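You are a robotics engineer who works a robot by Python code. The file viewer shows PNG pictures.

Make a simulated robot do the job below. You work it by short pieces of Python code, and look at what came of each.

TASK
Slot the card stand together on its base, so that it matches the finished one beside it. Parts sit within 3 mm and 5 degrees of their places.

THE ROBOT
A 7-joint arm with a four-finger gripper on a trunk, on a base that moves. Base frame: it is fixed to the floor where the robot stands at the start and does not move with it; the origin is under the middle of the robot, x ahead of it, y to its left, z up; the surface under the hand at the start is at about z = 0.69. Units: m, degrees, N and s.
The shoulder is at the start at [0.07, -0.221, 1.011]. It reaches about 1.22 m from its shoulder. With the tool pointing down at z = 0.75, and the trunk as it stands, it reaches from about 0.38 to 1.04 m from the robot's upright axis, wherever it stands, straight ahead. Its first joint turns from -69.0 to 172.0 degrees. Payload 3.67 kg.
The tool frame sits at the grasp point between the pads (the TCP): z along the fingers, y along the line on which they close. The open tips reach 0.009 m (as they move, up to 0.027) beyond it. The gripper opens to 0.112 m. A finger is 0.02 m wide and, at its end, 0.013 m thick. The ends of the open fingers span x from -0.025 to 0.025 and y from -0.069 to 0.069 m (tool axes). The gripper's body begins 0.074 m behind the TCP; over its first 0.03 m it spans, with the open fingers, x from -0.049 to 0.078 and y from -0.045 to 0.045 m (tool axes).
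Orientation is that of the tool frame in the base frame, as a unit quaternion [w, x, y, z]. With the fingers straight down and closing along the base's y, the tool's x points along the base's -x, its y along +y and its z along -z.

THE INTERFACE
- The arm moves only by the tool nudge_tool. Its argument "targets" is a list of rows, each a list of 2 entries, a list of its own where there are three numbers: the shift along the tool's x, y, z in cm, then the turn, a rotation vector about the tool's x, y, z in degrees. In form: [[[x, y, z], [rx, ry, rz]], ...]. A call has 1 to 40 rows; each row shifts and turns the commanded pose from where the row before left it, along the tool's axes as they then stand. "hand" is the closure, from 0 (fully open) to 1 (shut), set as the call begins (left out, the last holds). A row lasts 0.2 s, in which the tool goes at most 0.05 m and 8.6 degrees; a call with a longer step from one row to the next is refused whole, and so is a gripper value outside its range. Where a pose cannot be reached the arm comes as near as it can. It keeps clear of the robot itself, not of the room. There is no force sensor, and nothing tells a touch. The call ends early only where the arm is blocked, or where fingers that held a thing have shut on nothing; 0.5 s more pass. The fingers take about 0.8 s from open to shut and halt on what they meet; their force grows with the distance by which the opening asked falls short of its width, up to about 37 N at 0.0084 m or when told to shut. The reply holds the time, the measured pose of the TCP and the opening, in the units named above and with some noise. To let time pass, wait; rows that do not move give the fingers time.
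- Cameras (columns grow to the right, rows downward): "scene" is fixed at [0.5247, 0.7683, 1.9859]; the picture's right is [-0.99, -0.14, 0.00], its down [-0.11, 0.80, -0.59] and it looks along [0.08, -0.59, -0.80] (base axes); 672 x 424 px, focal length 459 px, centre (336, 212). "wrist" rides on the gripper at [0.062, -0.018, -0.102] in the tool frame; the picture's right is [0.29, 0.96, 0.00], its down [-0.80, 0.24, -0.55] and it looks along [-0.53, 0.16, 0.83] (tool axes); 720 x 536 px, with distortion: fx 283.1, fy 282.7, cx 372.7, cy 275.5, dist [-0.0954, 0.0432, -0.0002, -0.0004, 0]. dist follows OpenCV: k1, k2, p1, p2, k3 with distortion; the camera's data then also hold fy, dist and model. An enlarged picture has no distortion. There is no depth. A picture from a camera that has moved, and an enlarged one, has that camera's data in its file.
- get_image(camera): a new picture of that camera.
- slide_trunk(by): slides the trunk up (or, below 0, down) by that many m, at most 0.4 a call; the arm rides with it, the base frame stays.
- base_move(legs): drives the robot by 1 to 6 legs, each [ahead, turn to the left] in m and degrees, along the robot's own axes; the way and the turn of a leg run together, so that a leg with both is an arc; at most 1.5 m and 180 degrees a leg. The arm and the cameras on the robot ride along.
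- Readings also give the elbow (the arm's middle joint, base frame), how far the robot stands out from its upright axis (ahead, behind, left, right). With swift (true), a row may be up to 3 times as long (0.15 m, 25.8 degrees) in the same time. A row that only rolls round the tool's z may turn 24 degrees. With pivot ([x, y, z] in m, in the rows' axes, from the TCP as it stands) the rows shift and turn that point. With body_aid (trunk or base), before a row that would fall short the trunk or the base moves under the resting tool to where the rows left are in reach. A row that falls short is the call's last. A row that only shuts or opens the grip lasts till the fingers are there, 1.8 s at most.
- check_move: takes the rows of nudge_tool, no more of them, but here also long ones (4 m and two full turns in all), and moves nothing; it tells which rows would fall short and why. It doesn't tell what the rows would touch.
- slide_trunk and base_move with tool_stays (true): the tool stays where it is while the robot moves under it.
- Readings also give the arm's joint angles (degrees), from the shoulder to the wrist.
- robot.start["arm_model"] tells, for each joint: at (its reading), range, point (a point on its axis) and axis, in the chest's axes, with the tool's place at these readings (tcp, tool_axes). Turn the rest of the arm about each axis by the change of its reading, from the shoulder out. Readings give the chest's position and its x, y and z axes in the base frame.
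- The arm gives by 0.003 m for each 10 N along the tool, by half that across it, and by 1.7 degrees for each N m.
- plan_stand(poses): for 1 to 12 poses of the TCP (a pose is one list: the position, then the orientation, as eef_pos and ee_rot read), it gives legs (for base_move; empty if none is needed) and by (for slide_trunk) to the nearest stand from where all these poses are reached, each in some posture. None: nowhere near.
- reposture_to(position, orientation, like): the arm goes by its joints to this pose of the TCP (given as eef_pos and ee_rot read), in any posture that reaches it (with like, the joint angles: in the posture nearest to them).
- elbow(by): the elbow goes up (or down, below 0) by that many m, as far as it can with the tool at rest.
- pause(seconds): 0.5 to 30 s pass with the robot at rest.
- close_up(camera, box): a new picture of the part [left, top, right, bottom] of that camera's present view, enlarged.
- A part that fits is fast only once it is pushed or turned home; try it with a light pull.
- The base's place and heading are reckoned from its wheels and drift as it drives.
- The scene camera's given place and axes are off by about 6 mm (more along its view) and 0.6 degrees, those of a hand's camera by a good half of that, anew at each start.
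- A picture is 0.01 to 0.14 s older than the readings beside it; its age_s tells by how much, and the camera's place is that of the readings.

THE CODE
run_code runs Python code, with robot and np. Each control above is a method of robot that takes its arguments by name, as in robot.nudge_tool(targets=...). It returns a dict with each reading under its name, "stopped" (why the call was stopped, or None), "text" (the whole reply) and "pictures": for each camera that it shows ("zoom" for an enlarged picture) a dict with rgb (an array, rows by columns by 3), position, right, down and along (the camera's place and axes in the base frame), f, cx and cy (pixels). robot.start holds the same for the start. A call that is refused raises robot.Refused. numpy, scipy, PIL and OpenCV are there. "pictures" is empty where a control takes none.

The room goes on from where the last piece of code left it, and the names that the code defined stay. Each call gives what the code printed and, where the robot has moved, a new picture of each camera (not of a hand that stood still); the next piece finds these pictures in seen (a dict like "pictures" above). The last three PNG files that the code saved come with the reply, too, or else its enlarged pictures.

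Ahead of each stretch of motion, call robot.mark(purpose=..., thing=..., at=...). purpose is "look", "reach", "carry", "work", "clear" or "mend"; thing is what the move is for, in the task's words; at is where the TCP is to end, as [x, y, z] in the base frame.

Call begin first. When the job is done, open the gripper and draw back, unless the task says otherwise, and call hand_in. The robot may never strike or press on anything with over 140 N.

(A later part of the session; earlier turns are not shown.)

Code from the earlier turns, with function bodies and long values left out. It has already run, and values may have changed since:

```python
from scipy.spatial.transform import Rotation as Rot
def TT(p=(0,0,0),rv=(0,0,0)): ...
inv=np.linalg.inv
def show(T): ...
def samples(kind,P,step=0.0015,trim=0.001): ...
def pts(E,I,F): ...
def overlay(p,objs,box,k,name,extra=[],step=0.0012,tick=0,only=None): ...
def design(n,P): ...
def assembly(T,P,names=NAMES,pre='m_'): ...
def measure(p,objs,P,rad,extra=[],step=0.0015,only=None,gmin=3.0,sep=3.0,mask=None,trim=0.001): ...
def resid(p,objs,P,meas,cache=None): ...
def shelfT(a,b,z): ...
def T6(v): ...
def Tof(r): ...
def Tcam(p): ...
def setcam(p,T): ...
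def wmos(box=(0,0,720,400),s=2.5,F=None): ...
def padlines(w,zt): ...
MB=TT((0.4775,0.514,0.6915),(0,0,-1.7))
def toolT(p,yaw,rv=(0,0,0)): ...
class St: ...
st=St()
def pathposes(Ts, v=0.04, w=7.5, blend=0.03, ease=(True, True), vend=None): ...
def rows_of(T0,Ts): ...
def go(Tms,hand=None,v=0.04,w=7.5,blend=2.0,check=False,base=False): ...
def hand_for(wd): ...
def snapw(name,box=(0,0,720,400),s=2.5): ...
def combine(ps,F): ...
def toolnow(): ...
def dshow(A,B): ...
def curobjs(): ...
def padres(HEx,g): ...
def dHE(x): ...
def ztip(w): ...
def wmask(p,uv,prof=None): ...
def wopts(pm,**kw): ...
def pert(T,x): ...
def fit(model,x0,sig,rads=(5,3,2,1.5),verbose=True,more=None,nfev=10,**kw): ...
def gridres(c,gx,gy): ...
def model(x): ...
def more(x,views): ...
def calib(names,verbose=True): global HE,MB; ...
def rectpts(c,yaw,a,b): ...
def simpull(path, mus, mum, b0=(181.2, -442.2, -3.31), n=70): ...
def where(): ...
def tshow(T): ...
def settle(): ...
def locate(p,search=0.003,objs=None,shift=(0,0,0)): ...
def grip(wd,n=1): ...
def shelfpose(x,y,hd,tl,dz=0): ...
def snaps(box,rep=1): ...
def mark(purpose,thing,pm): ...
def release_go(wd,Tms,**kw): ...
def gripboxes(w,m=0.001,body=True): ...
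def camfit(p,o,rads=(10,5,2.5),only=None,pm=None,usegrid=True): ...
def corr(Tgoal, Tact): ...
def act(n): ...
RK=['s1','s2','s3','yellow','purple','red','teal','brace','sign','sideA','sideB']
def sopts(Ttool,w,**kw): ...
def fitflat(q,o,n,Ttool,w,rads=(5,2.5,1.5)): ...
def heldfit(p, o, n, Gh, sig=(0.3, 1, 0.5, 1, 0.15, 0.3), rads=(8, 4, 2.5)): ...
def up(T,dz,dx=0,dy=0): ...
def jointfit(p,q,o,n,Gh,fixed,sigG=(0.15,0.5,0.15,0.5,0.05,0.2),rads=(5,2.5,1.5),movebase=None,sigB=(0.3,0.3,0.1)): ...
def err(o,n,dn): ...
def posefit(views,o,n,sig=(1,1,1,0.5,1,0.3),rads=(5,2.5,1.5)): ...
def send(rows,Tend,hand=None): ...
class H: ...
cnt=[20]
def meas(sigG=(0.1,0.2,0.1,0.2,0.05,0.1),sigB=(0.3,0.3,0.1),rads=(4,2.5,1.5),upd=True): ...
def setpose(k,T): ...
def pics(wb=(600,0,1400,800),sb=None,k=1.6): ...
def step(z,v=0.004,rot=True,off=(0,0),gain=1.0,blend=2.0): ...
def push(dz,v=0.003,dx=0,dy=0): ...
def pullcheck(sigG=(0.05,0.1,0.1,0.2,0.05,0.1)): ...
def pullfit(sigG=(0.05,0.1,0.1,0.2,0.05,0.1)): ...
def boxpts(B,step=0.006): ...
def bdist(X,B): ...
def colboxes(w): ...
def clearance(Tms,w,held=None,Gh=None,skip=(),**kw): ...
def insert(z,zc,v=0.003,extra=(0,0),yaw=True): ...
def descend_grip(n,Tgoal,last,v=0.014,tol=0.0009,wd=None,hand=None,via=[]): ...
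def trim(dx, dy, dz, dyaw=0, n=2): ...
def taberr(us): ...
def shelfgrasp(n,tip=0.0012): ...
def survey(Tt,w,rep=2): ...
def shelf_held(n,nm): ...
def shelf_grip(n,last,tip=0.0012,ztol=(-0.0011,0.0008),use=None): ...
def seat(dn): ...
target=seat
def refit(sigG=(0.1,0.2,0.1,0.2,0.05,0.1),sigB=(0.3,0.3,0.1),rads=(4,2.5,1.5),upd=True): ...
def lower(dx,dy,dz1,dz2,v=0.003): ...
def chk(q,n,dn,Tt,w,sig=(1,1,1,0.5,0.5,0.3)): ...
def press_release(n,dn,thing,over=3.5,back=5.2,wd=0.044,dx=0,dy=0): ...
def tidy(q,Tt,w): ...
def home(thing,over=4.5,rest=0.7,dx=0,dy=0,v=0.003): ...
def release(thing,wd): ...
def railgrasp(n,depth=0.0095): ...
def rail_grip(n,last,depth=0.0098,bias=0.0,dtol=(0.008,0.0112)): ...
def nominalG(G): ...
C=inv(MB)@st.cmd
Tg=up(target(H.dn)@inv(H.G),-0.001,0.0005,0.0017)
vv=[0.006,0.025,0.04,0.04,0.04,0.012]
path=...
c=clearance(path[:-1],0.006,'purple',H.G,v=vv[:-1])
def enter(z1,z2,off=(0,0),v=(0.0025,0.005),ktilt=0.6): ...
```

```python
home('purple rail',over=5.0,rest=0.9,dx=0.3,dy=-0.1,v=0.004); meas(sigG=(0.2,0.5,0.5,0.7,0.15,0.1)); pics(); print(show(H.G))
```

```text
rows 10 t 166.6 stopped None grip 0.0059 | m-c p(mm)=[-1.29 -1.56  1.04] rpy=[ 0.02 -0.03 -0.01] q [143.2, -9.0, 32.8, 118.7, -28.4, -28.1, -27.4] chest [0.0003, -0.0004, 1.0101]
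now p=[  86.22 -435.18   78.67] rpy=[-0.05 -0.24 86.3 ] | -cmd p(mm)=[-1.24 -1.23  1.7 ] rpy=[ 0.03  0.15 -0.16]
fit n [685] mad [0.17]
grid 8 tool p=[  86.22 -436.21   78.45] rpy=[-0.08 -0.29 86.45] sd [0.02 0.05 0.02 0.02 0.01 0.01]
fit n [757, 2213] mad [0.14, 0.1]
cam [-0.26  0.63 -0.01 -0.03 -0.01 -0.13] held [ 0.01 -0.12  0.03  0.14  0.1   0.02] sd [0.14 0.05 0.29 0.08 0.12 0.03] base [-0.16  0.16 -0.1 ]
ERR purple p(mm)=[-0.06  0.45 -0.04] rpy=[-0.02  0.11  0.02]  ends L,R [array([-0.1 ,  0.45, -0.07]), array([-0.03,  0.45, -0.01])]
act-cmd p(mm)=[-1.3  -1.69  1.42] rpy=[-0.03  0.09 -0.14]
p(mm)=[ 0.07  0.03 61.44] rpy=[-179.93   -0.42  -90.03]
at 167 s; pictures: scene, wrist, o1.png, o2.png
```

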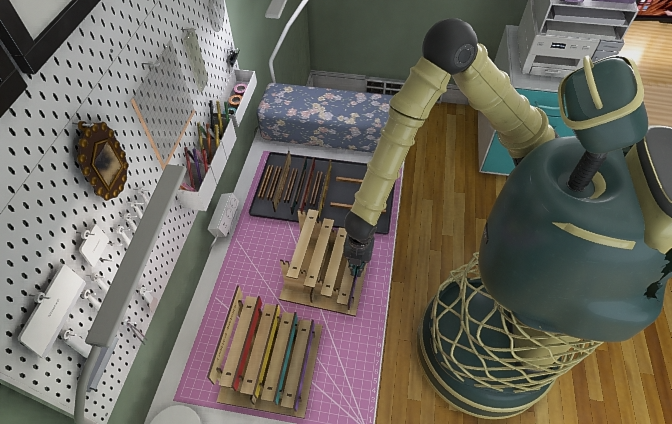

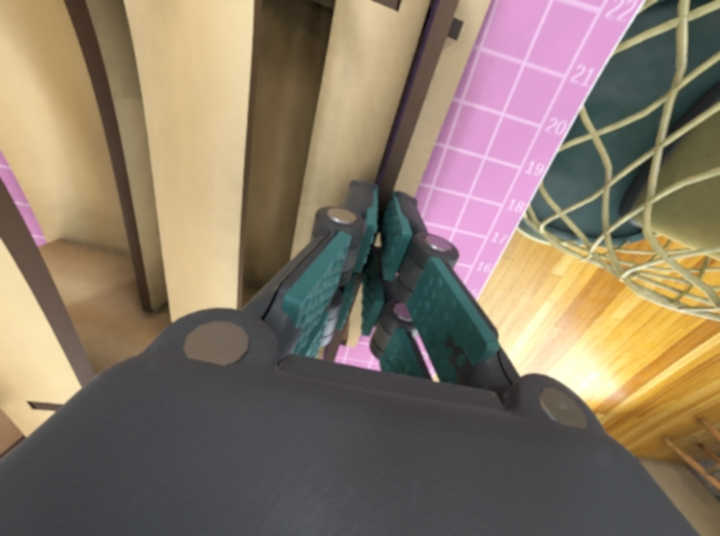

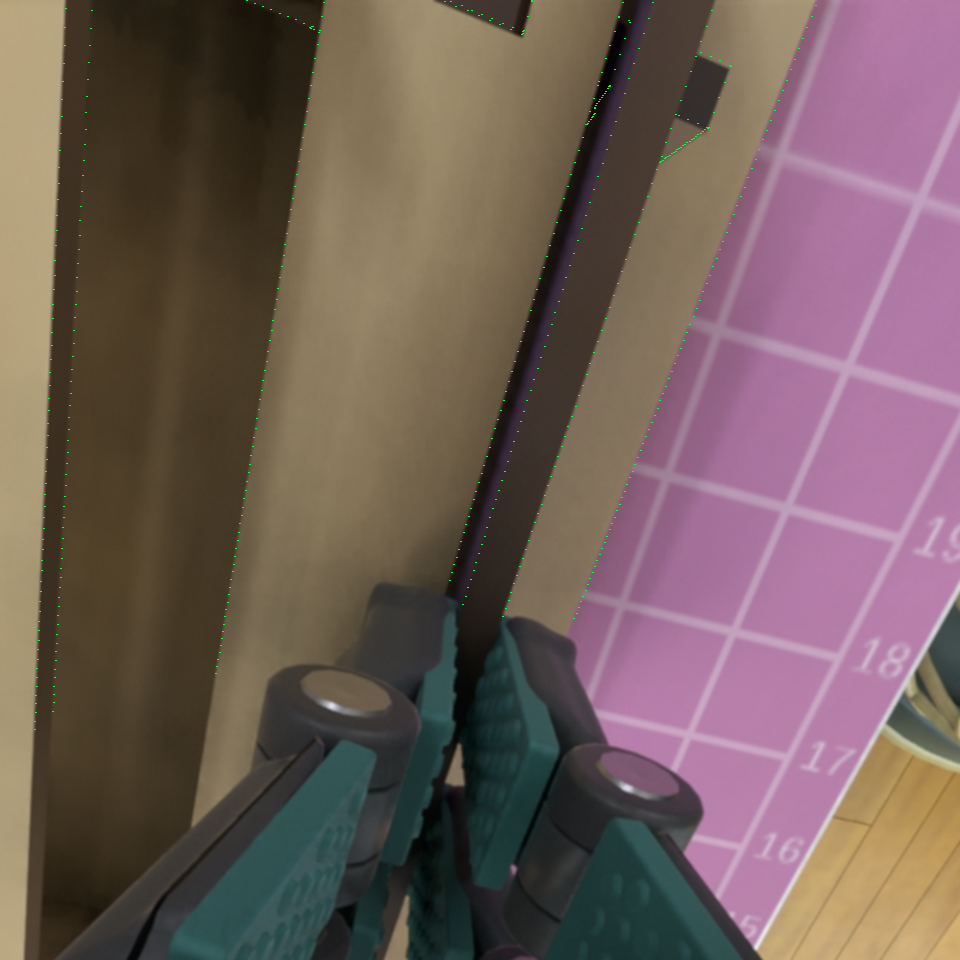

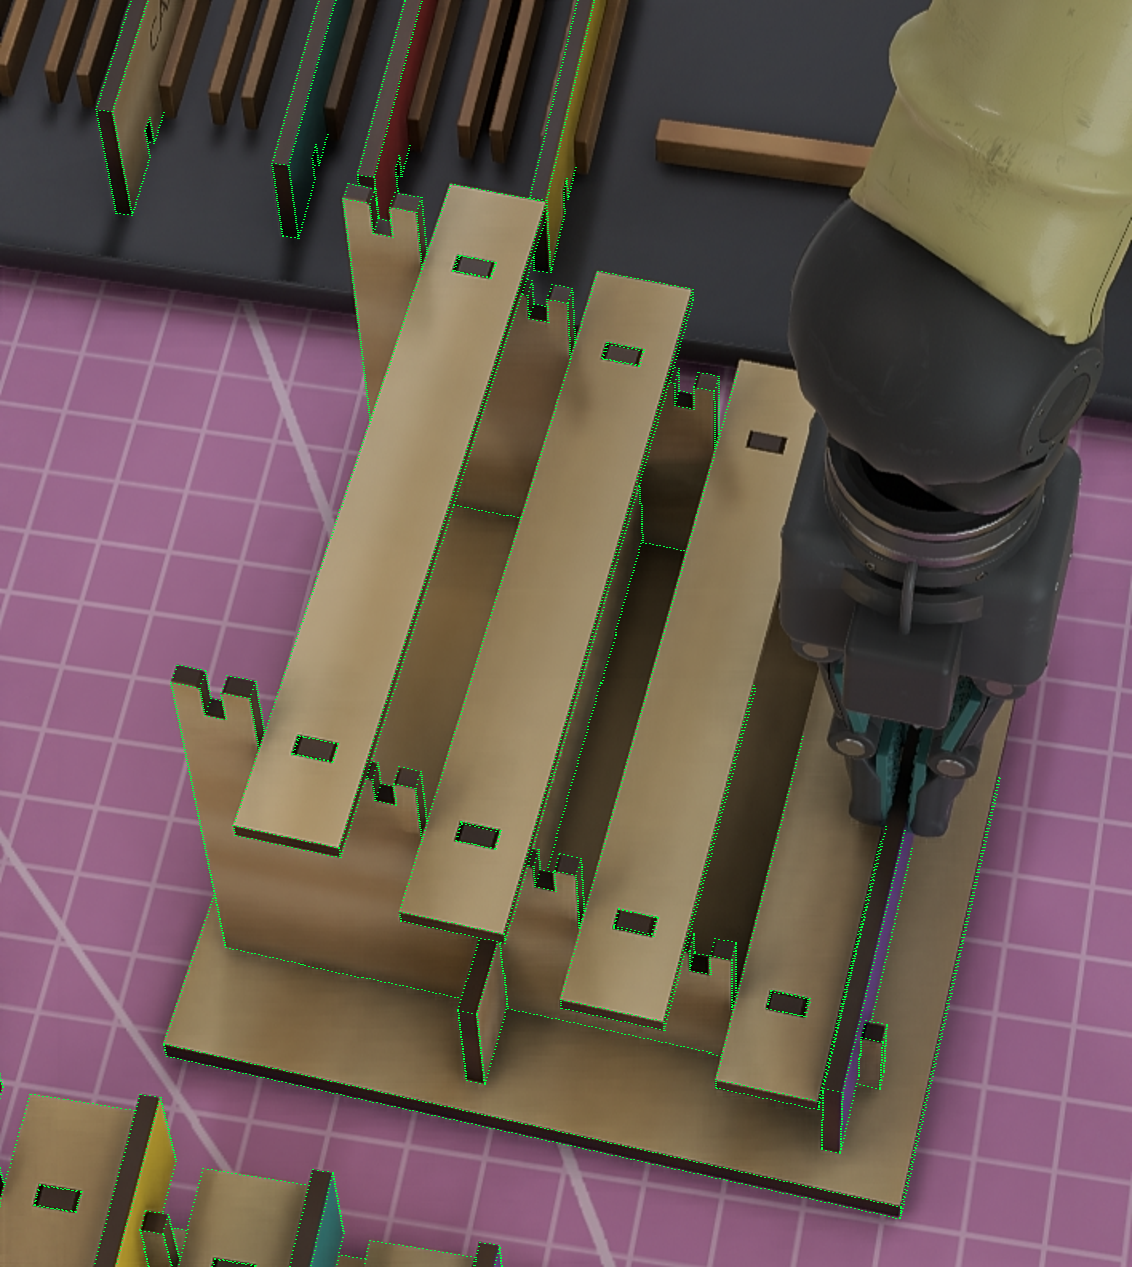

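```python
release('purple rail',0.016)
def tidy(q,Tt,w):
    for n,dn in H.dns.items():
        setpose(n,seat(dn))
        chk(q,n,dn,Tt,w,sig=(0.5,0.5,0.02,0.02,0.02,0.3) if dn[:5]=='shelf' else (0.5,0.5,0.02,0.02,1.0,0.3))
def hoverlook(name,w=0.016):
    Tt=settle(); q=survey(Tt,w); tidy(q,Tt,w)
    overlay(q,curobjs(),None,1.6,'o2.png',extra=sopts(Tt,w)['extra'])
    p=snapw(name); o=curobjs(); pm=camfit(p,o,only=RK); print('act-cmd',dshow(act(name),inv(MB)@st.cmd))
    overlay(pm,o,None,0.85,'o1.png',extra=wopts(pm)['extra'])
C=inv(MB)@st.cmd
Th=up(railgrasp('teal'),0.022,0.0,0.0018)
path=[up(C,0.03), up(C,0.042,-0.008,-0.06), up(C,0.045,0.005,-0.21), up(Th,0.032,-0.10,0.03), up(Th,0.022,-0.008,0.002), Th]
vv=[0.02,0.04,0.045,0.045,0.04,0.018]
c=clearance(path,0.016,v=vv,skip=('purple','s3')); go(path,v=vv,check=True); assert c>0.010
mark('reach','teal rail',railgrasp('teal')[:3,3]); go(path,v=vv); hoverlook('h_te')
```

```text
rows 1 t 167.2 stopped None grip 0.0159 | m-c p(mm)=[-0.69 -0.86 -0.16] rpy=[-0.06  0.06 -0.01] q [143.1, -9.1, 32.8, 118.7, -28.4, -28.0, -27.4] chest [0.0005, -0.0004, 1.0102]
rows 16 clear: [(('hand', 'teal'), 13.8, 15), (('hand', 'red'), 14.3, 15)]
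16 every row is in reach
rows 16 t 170.9 stopped None grip 0.0159 | m-c p(mm)=[-1.69 -2.99  1.89] rpy=[ 0.27 -0.1  -0.06] q [131.8, 20.7, 18.2, 95.0, -38.6, -46.5, -62.2] chest [0.0006, -0.0007, 1.0106]
now p=[ 339.84 -762.57   88.46] rpy=[ 0.28 -0.15 89.99] | -cmd p(mm)=[-2.21 -4.5   0.82] rpy=[ 0.27 -0.16 -0.01]
fit n [425] mad [0.06]
base [ 181.56 -442.39    9.      0.      0.     -3.64]
fit n [430] mad [0.08]
sideA d [-0.08  0.28 -0.   -0.02 -0.   -0.27] sd [0.04 0.07 0.03 0.04 0.02 0.03]
ERR sideA p(mm)=[-0.31  0.13 -0.  ] rpy=[-0.02 -0.   -0.2 ]
  tab y [0.39, 0.24, 0.08, -0.07]
fit n [323] mad [0.11]
sideB d [-0.26  0.28 -0.    0.04 -0.01 -0.23] sd [0.04 0.15 0.03 0.09 0.02 0.06]
ERR sideB p(mm)=[-0.3   0.24 -0.  ] rpy=[ 0.04 -0.   -0.22]
  tab y [0.49, 0.29, 0.08, -0.12]
fit n [217] mad [0.03]
s3 d [-0.05 -0.35  0.    0.   -0.    0.18] sd [0.04 0.04 0.02 0.02 0.02 0.03]
  vs seat p(mm)=[-0.03 -0.35  0.  ] rpy=[ 0.   -0.    0.18]
ERR s3 p(mm)=[-0.34  0.09  0.  ] rpy=[ 0.   -0.    0.19]
fit n [229] mad [0.04]
s2 d [-0.35  0.32  0.   -0.    0.    0.01] sd [0.04 0.04 0.02 0.02 0.02 0.03]
  vs seat p(mm)=[-0.37  0.3   0.  ] rpy=[-0.   -0.    0.01]
ERR s2 p(mm)=[-0.68  0.56  0.  ] rpy=[-0.   -0.    0.01]
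fit n [228] mad [0.03]
s1 d [ 0.12 -0.37  0.    0.   -0.    0.02] sd [0.04 0.04 0.02 0.02 0.02 0.03]
  vs seat p(mm)=[ 0.14 -0.36  0.  ] rpy=[ 0.   -0.    0.02]
ERR s1 p(mm)=[-0.17 -0.28  0.  ] rpy=[ 0.   -0.    0.02]
fit n [222] mad [0.03]
s4 d [ 0.24  0.06  0.   -0.01  0.    0.02] sd [0.04 0.04 0.02 0.02 0.02 0.03]
  vs seat p(mm)=[0.24 0.07 0.  ] rpy=[-0.01  0.    0.02]
ERR s4 p(mm)=[-0.08 -0.03  0.  ] rpy=[-0.01  0.    0.03]
fit n [352] mad [0.03]
purple d [ 0.    0.21 -0.    0.    0.06  0.04] sd [0.03 0.13 0.02 0.02 0.07 0.02]
  vs seat p(mm)=[-0.01  0.21 -0.  ] rpy=[-0.    0.06  0.04]
ERR purple p(mm)=[-0.32  0.74 -0.  ] rpy=[-0.    0.06  0.04]
fit n [800] mad [0.19]
grid 0 tool p=[ 339.19 -761.89   88.67] rpy=[ 0.25  0.04 90.03] sd [0.06 0.1  0.03 0.03 0.02 0.01]
act-cmd p(mm)=[-2.71 -3.89  1.02] rpy=[0.25 0.04 0.03]
at 171 s; pictures: scene, wrist, o2.png, o1.png
```

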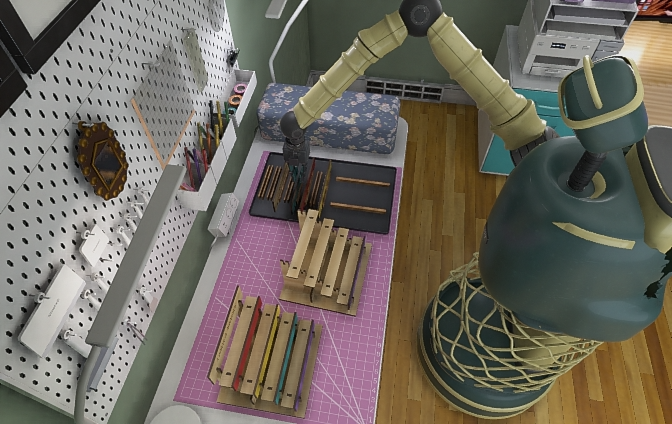

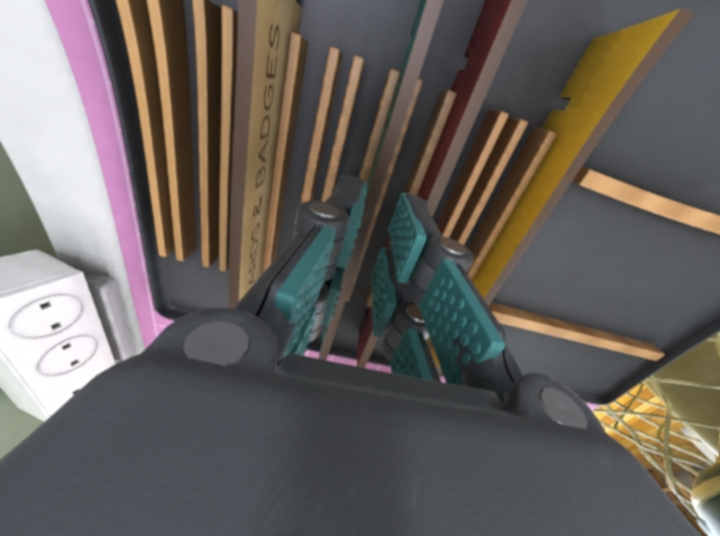

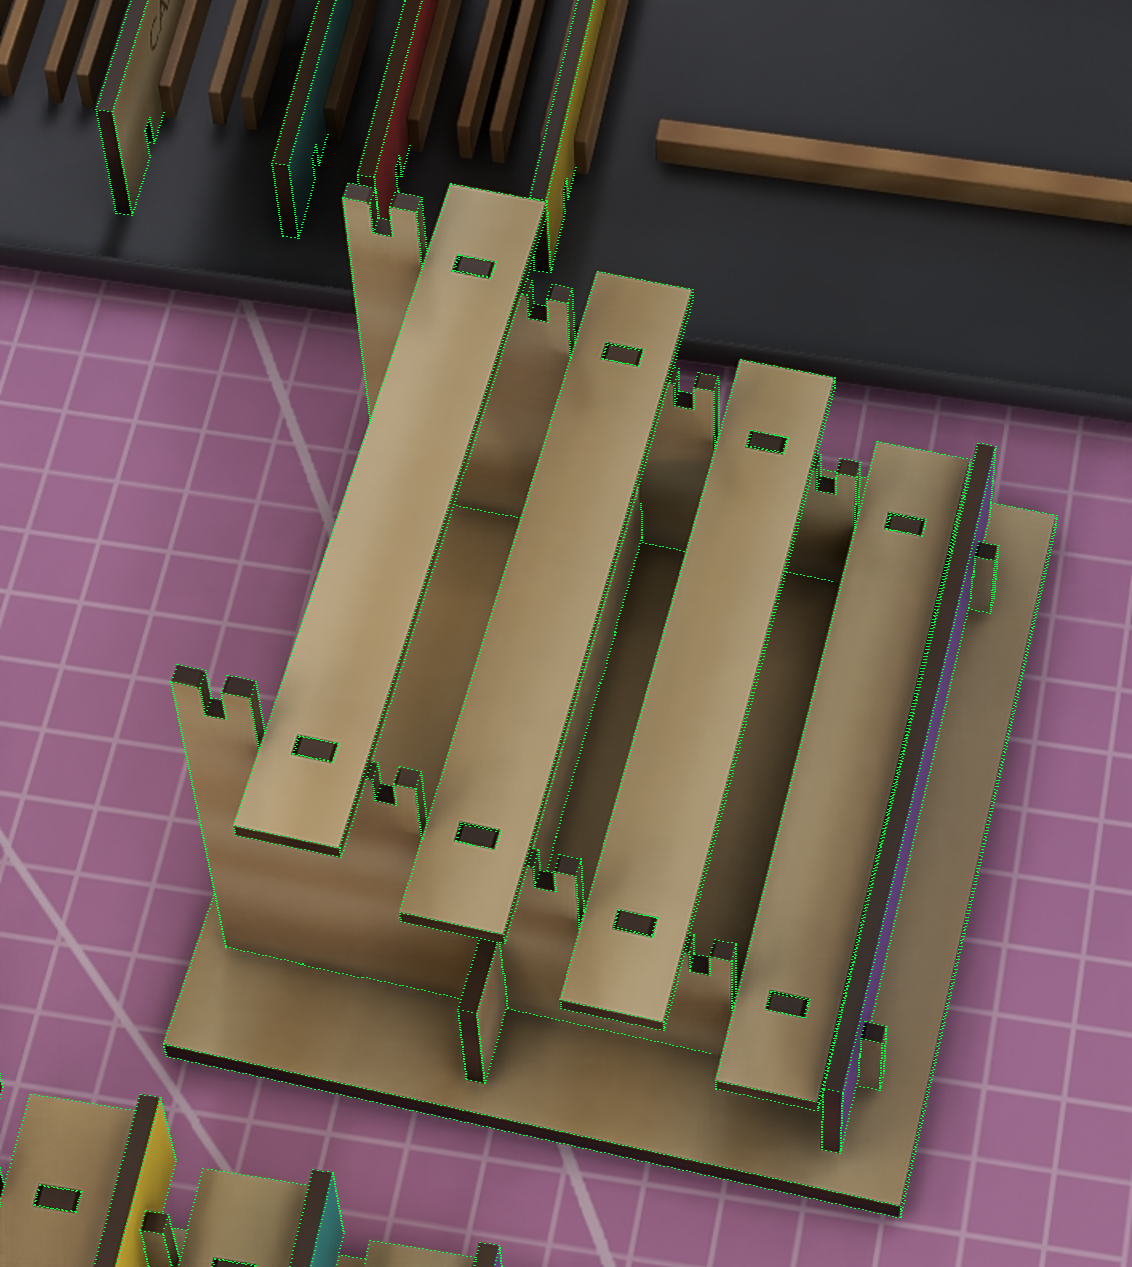

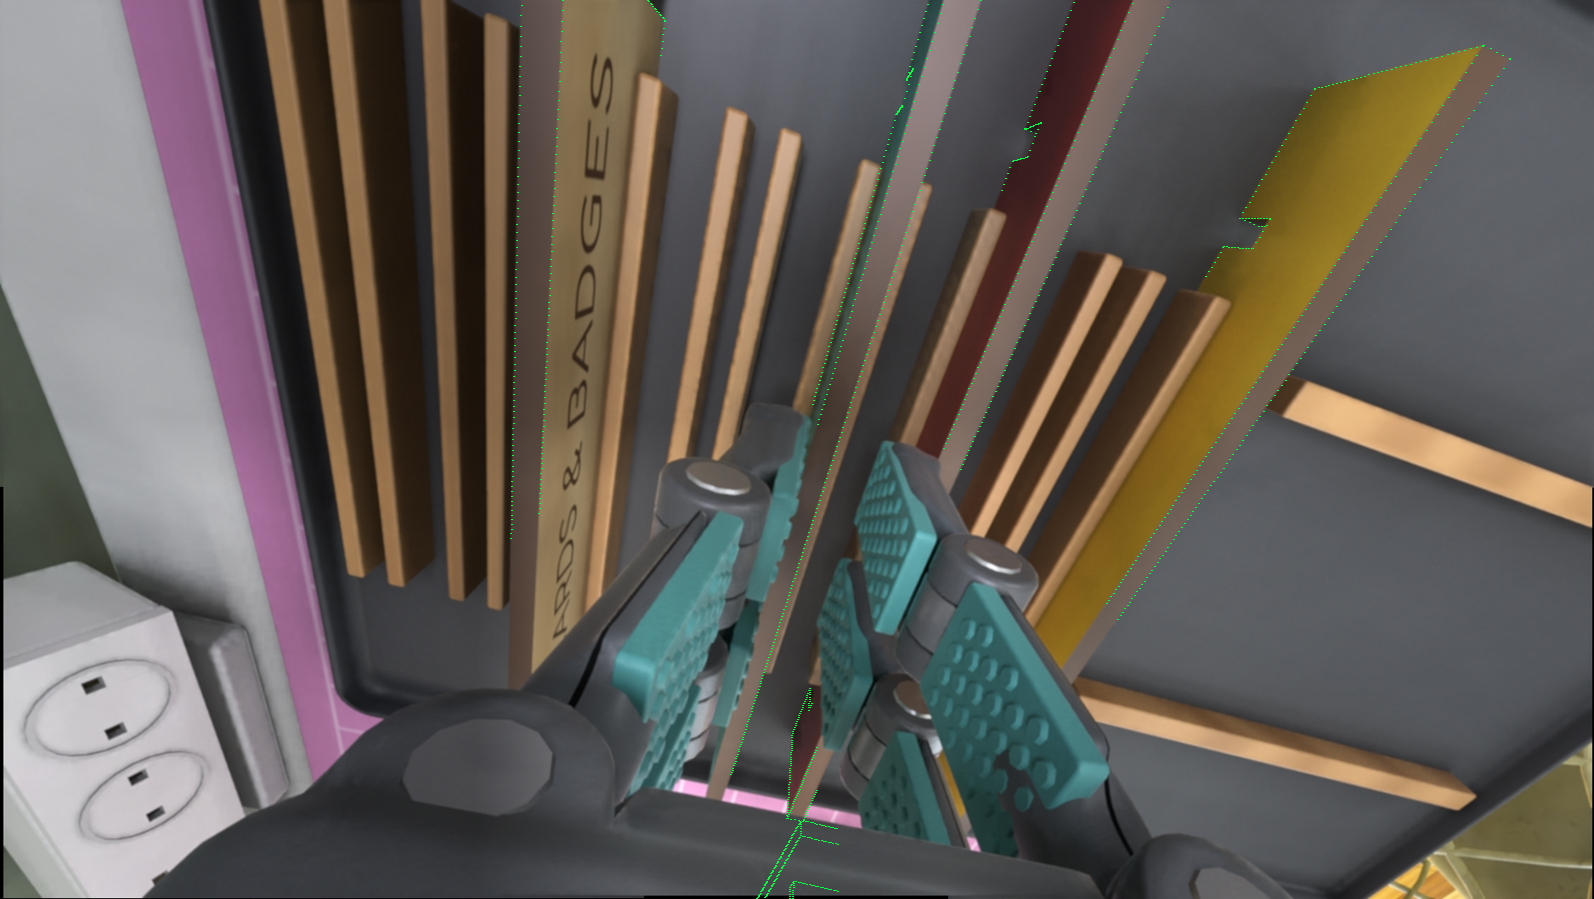

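```python
def rail_grip(n,last,depth=0.0098,dtol=(0.008,0.0112),use=()):
    Tgoal=railgrasp(n,depth); b=0.5*(act(last)[:3,3]-(inv(MB)@st.cmd)[:3,3]-np.array([-0.0008,-0.0018,0.0003]))
    go([TT(b)@corr(Tgoal,act(last))],v=0.011); settle()
    cnt[0]+=1; nm='g%d'%cnt[0]; p=snapw(nm); o=curobjs(); pm=camfit(p,o,only=RK+list(use)); H.last=nm
    e=(inv(Tgoal)@act(nm))[:3,3]; d=depth+e[2]; print('grasp offset (tool)',(e*1000).round(2),'depth',round(d*1000,2))
    ey=-0.7*e[1] if abs(e[1])>0.0009 else 0; ez=0 if dtol[0]<d<dtol[1] else -e[2]
    if ey or ez:
        T=st.cmd@TT((0,ey,ez)); send(rows_of(st.cmd,[T])+[[[0,0,0],[0,0,0]]]*3,T,hand=1.0)
    else: grip(None,3)
    settle()
    nm+='c'; p=snapw(nm); pm=camfit(p,o,only=([k for k in RK if k!=n] or RK)+list(use)); RK.remove(n); H.last=nm; H.n=n
    G0=inv(act(nm))@o[n][1]; print('G0',show(G0))
    G=heldfit(p,o,n,G0,sig=(0.05,1,0.05,1,0.02,0.5)); print('G',show(G))
    o[n]=(o[n][0],act(nm)@G); overlay(pm,o,None,0.85,'o1.png',extra=wopts(pm)['extra']); H.G=nominalG(G)
rail_grip('teal','h_te')
H.dn='rail1'
C=inv(MB)@st.cmd; Tg=up(target(H.dn)@inv(H.G),-0.001,0.0005,0.0022); print(tshow(Tg))
path=[up(C,0.026), up(C,0.068,-0.004), up(C,0.10,-0.15,0.012), up(Tg,0.052,-0.016,-0.215), up(Tg,0.045,-0.008,-0.025), up(Tg,0.031,-0.003)]
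vv=[0.006,0.025,0.04,0.04,0.04,0.012]
clearance(path,0.006,H.n,H.G,v=vv); c=clearance(path[:-1],0.006,H.n,H.G,v=vv[:-1]); go(path,v=vv,check=True);
```

```text
rows 5 t 172.3 stopped None grip 0.0159 | m-c p(mm)=[-1.47 -1.37 -0.35] rpy=[ 0.03 -0.06  0.14] q [129.9, 19.7, 17.8, 94.4, -39.0, -44.8, -61.6] chest [0.0005, -0.0006, 1.0106]
now p=[ 342.17 -759.58   64.39] rpy=[-0.27 -0.11 90.06] | -cmd p(mm)=[-1.56 -2.58 -0.3 ] rpy=[-0.03 -0.07  0.09]
fit n [755] mad [0.14]
grid 0 tool p=[ 342.1  -759.41   65.37] rpy=[-0.2  -0.09 90.03] sd [0.04 0.09 0.02 0.03 0.02 0.01]
grasp offset (tool) [-0.39 -0.2  -0.02] depth 9.78
rows 3 t 173.2 stopped None grip 0.0059 | m-c p(mm)=[-0.37 -2.37  0.55] rpy=[ 0.03 -0.06  0.14] q [129.8, 19.7, 17.7, 94.4, -39.0, -44.8, -61.7] chest [0.0006, -0.0007, 1.0106]
now p=[ 342.79 -760.03   63.95] rpy=[-0.31 -0.1  90.03] | -cmd p(mm)=[-0.96 -3.04 -0.74] rpy=[-0.07 -0.06  0.06]
fit n [467] mad [0.13]
grid 0 tool p=[ 342.37 -759.83   64.73] rpy=[-0.16 -0.05 90.02] sd [0.06 0.09 0.03 0.03 0.02 0.01]
G0 p(mm)=[-0.2   0.53 60.58] rpy=[-179.84   -0.05  -89.98]
fit n [130] mad [0.18]
held d [ 0.01  0.48 -0.01 -1.59  0.   -0.09] sd [0.05 0.06 0.05 0.05 0.02 0.04]
G p(mm)=[-0.19  1.01 60.57] rpy=[-179.84   -1.64  -90.07]
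p=[ 134.67 -436.86  110.57] rpy=[-0.16  0.01 86.36]
rows 22 clear: [(('part', 'sideA'), 4.0, 21), (('part', 'sideB'), 4.0, 21), (('part', 's2'), 4.2, 21), (('hand', 'red'), 12.8, 0)]
rows 20 clear: [(('hand', 'red'), 12.8, 0), (('part', 's2'), 14.2, 19), (('part', 'sideB'), 18.0, 19), (('part', 'sideA'), 18.0, 19)]
22 every row is in reach
at 173 s; pictures: scene, wrist, o1.png
```

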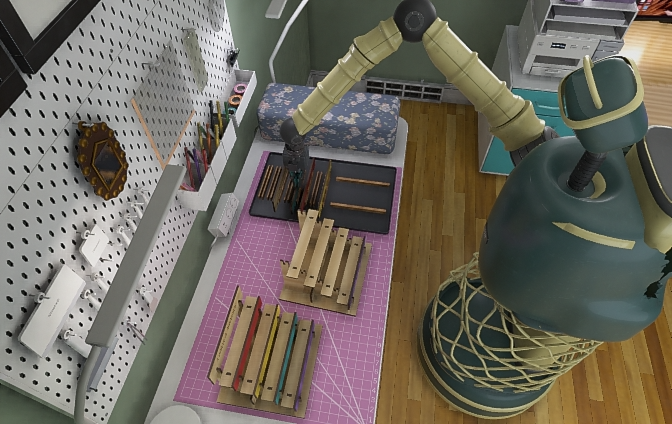

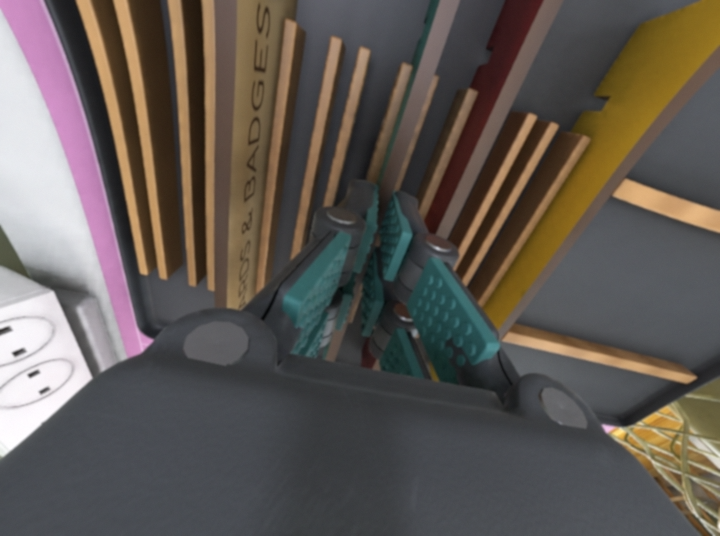

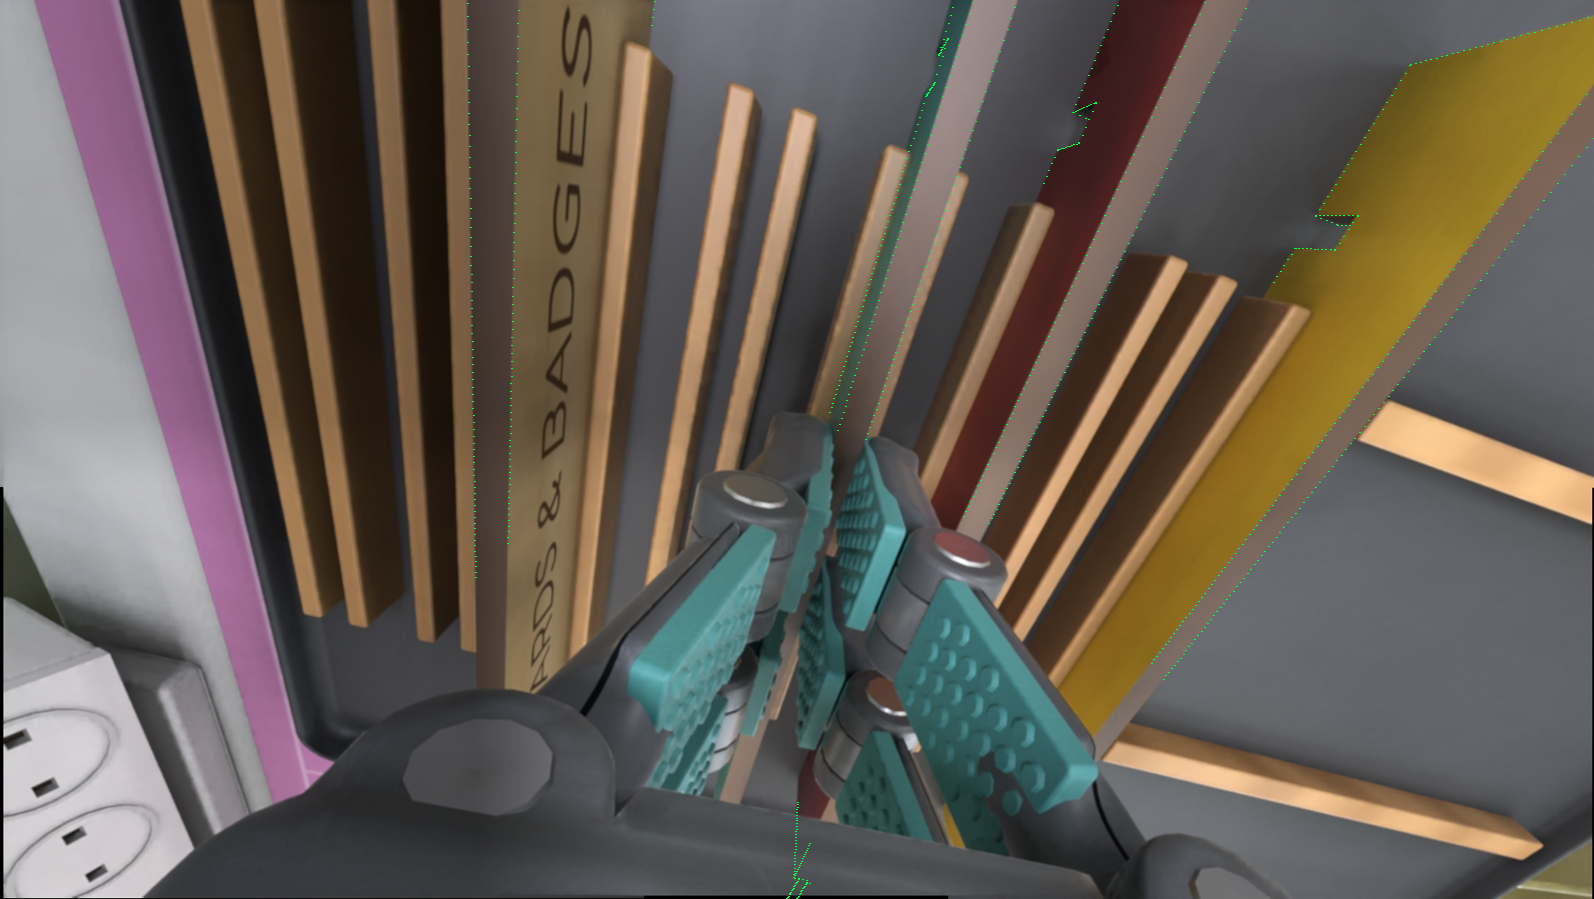

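```python
mark('carry','teal rail',Tg[:3,3]); go(path,v=vv); settle(); meas(sigG=(0.3,1,0.3,1.5,0.15,0.3),rads=(8,4,1.5)); pics(); print(show(H.G))
```

```text
rows 22 t 178.0 stopped None grip 0.0059 | m-c p(mm)=[-0.25 -0.7   1.46] rpy=[-0.13  0.14 -0.15] q [144.8, -4.0, 34.1, 113.2, -26.8, -38.0, -31.9] chest [0.0005, -0.0004, 1.0103]
now p=[ 129.41 -438.15  141.39] rpy=[-0.12  0.09 86.14] | -cmd p(mm)=[-2.3  -1.22 -0.17] rpy=[ 0.04  0.08 -0.22]
fit n [1234] mad [0.13]
grid 25 tool p=[ 130.06 -439.11  141.81] rpy=[-0.16  0.2  86.14] sd [0.02 0.04 0.01 0.01 0.01 0.01]
fit n [1354, 2529] mad [0.11, 0.06]
cam [-0.01 -0.03 -0.    0.    0.    0.  ] held [ 0.18  0.23 -0.05 -0.45  0.   -0.03] sd [0.13 0.02 0.19 0.03 0.1  0.02] base [-0.01 -0.02  0.  ]
ERR teal p(mm)=[-4.52 -0.51 30.3 ] rpy=[-0.02  0.63 -0.19]  ends L,R [array([-4.23, -0.51, 30.27]), array([-4.82, -0.51, 30.32])]
act-cmd p(mm)=[-1.62 -2.28  0.25] rpy=[ 0.    0.19 -0.22]
p(mm)=[-0.02  0.03 60.52] rpy=[-179.85   -0.45  -90.03]
at 178 s; pictures: scene, wrist, o1.png, o2.png
```

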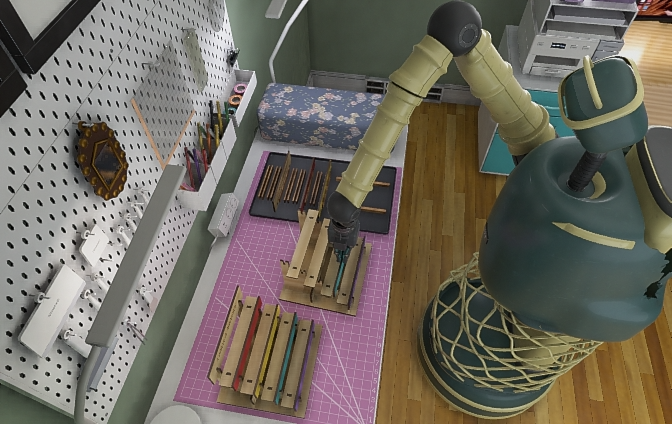

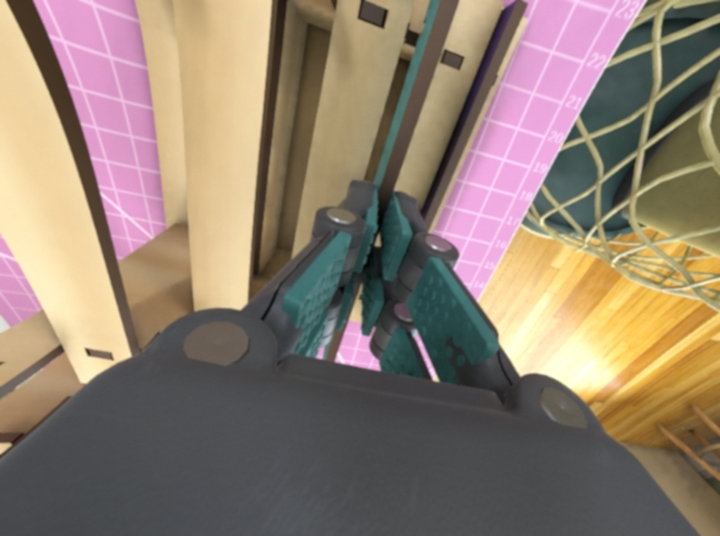

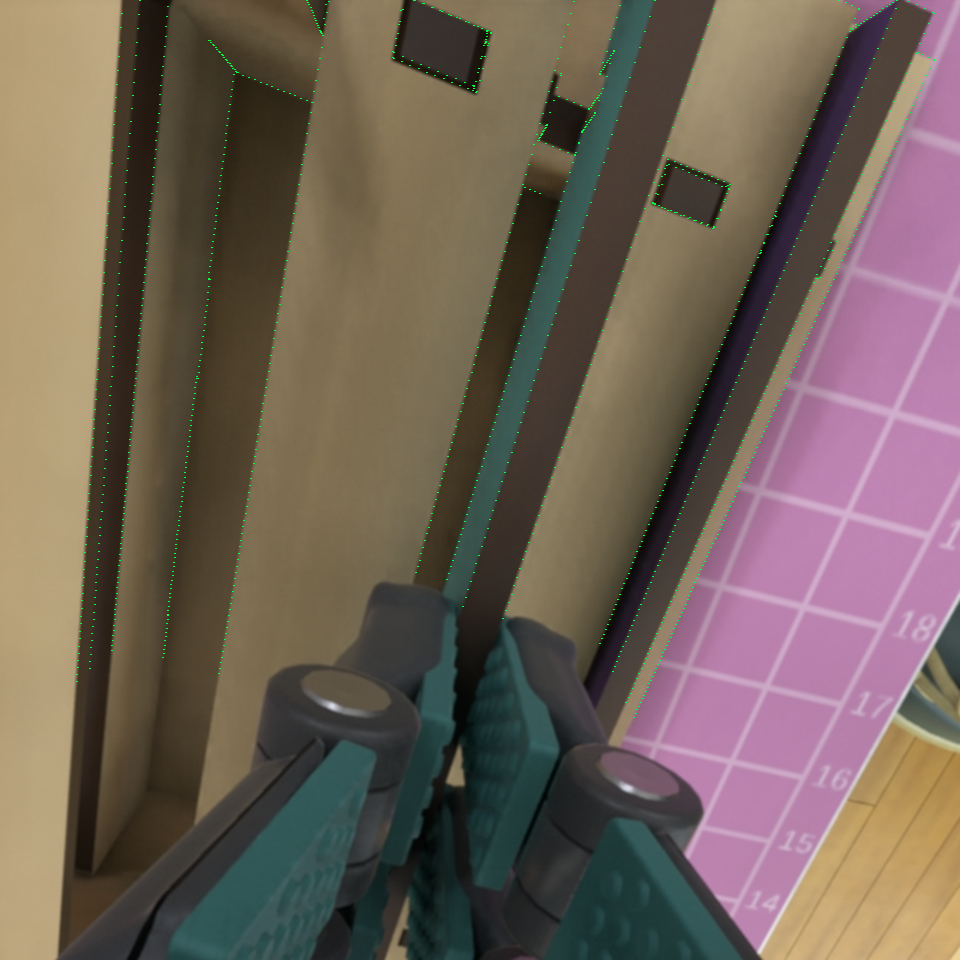

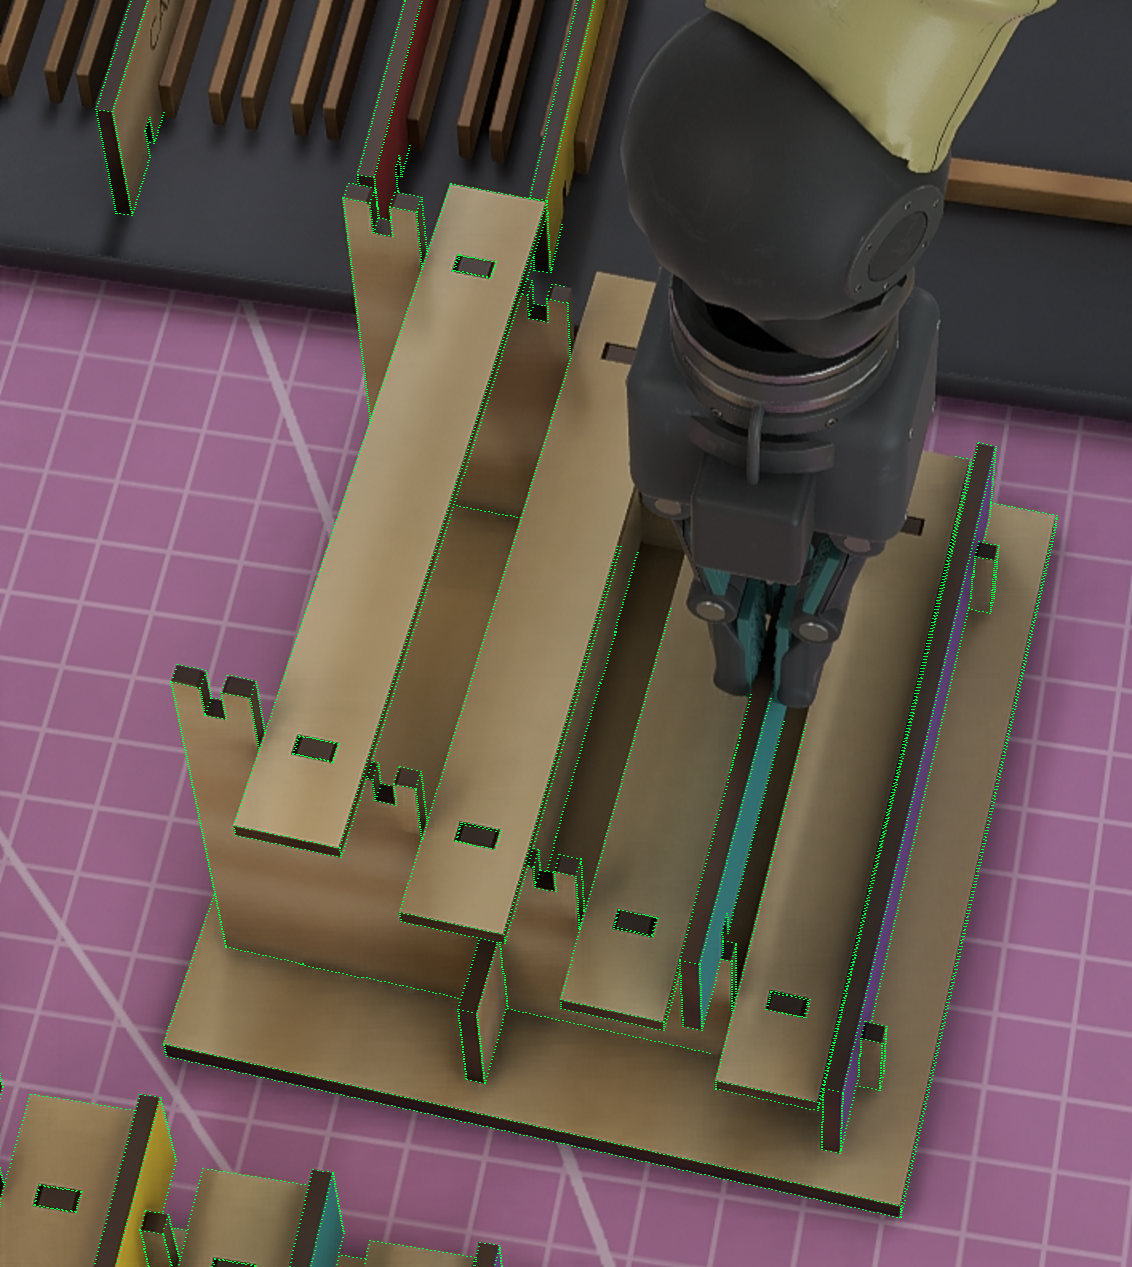

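```python
enter(28.5,15.5,off=(-0.3,0)); meas(); pics()
```

```text
dcmd p(mm)=[  3.85   0.26 -14.8 ] rpy=[-0.01 -0.38  0.19]
rows 6 t 179.4 stopped None grip 0.0059 | m-c p(mm)=[-3.79 -0.82 -1.14] rpy=[0.03 0.03 0.07] q [143.7, -4.9, 33.4, 113.2, -27.5, -36.2, -31.8] chest [0.0006, -0.0004, 1.0103]
now p=[ 133.48 -438.18  126.34] rpy=[-0.14 -0.42 86.54] | -cmd p(mm)=[-2.09 -1.51 -0.43] rpy=[ 0.03 -0.05 -0.  ]
fit n [991] mad [0.14]
grid 26 tool p=[ 133.49 -438.51  126.6 ] rpy=[-0.04 -0.26 86.61] sd [0.02 0.05 0.01 0.01 0.01 0.01]
fit n [1076, 2452] mad [0.12, 0.12]
cam [ 0.03  0.08  0.02 -0.   -0.    0.02] held [-0.11  0.16  0.1  -0.12  0.03 -0.04] sd [0.08 0.04 0.09 0.06 0.05 0.02] base [0.05 0.24 0.01]
ERR teal p(mm)=[-0.84  0.44 15.  ] rpy=[0.1  0.3  0.33]  ends L,R [array([-1.35,  0.44, 15.16]), array([-0.32,  0.44, 14.84])]
act-cmd p(mm)=[-2.01 -1.84 -0.15] rpy=[0.13 0.1  0.09]
at 179 s; pictures: scene, wrist, o1.png, o2.png
```

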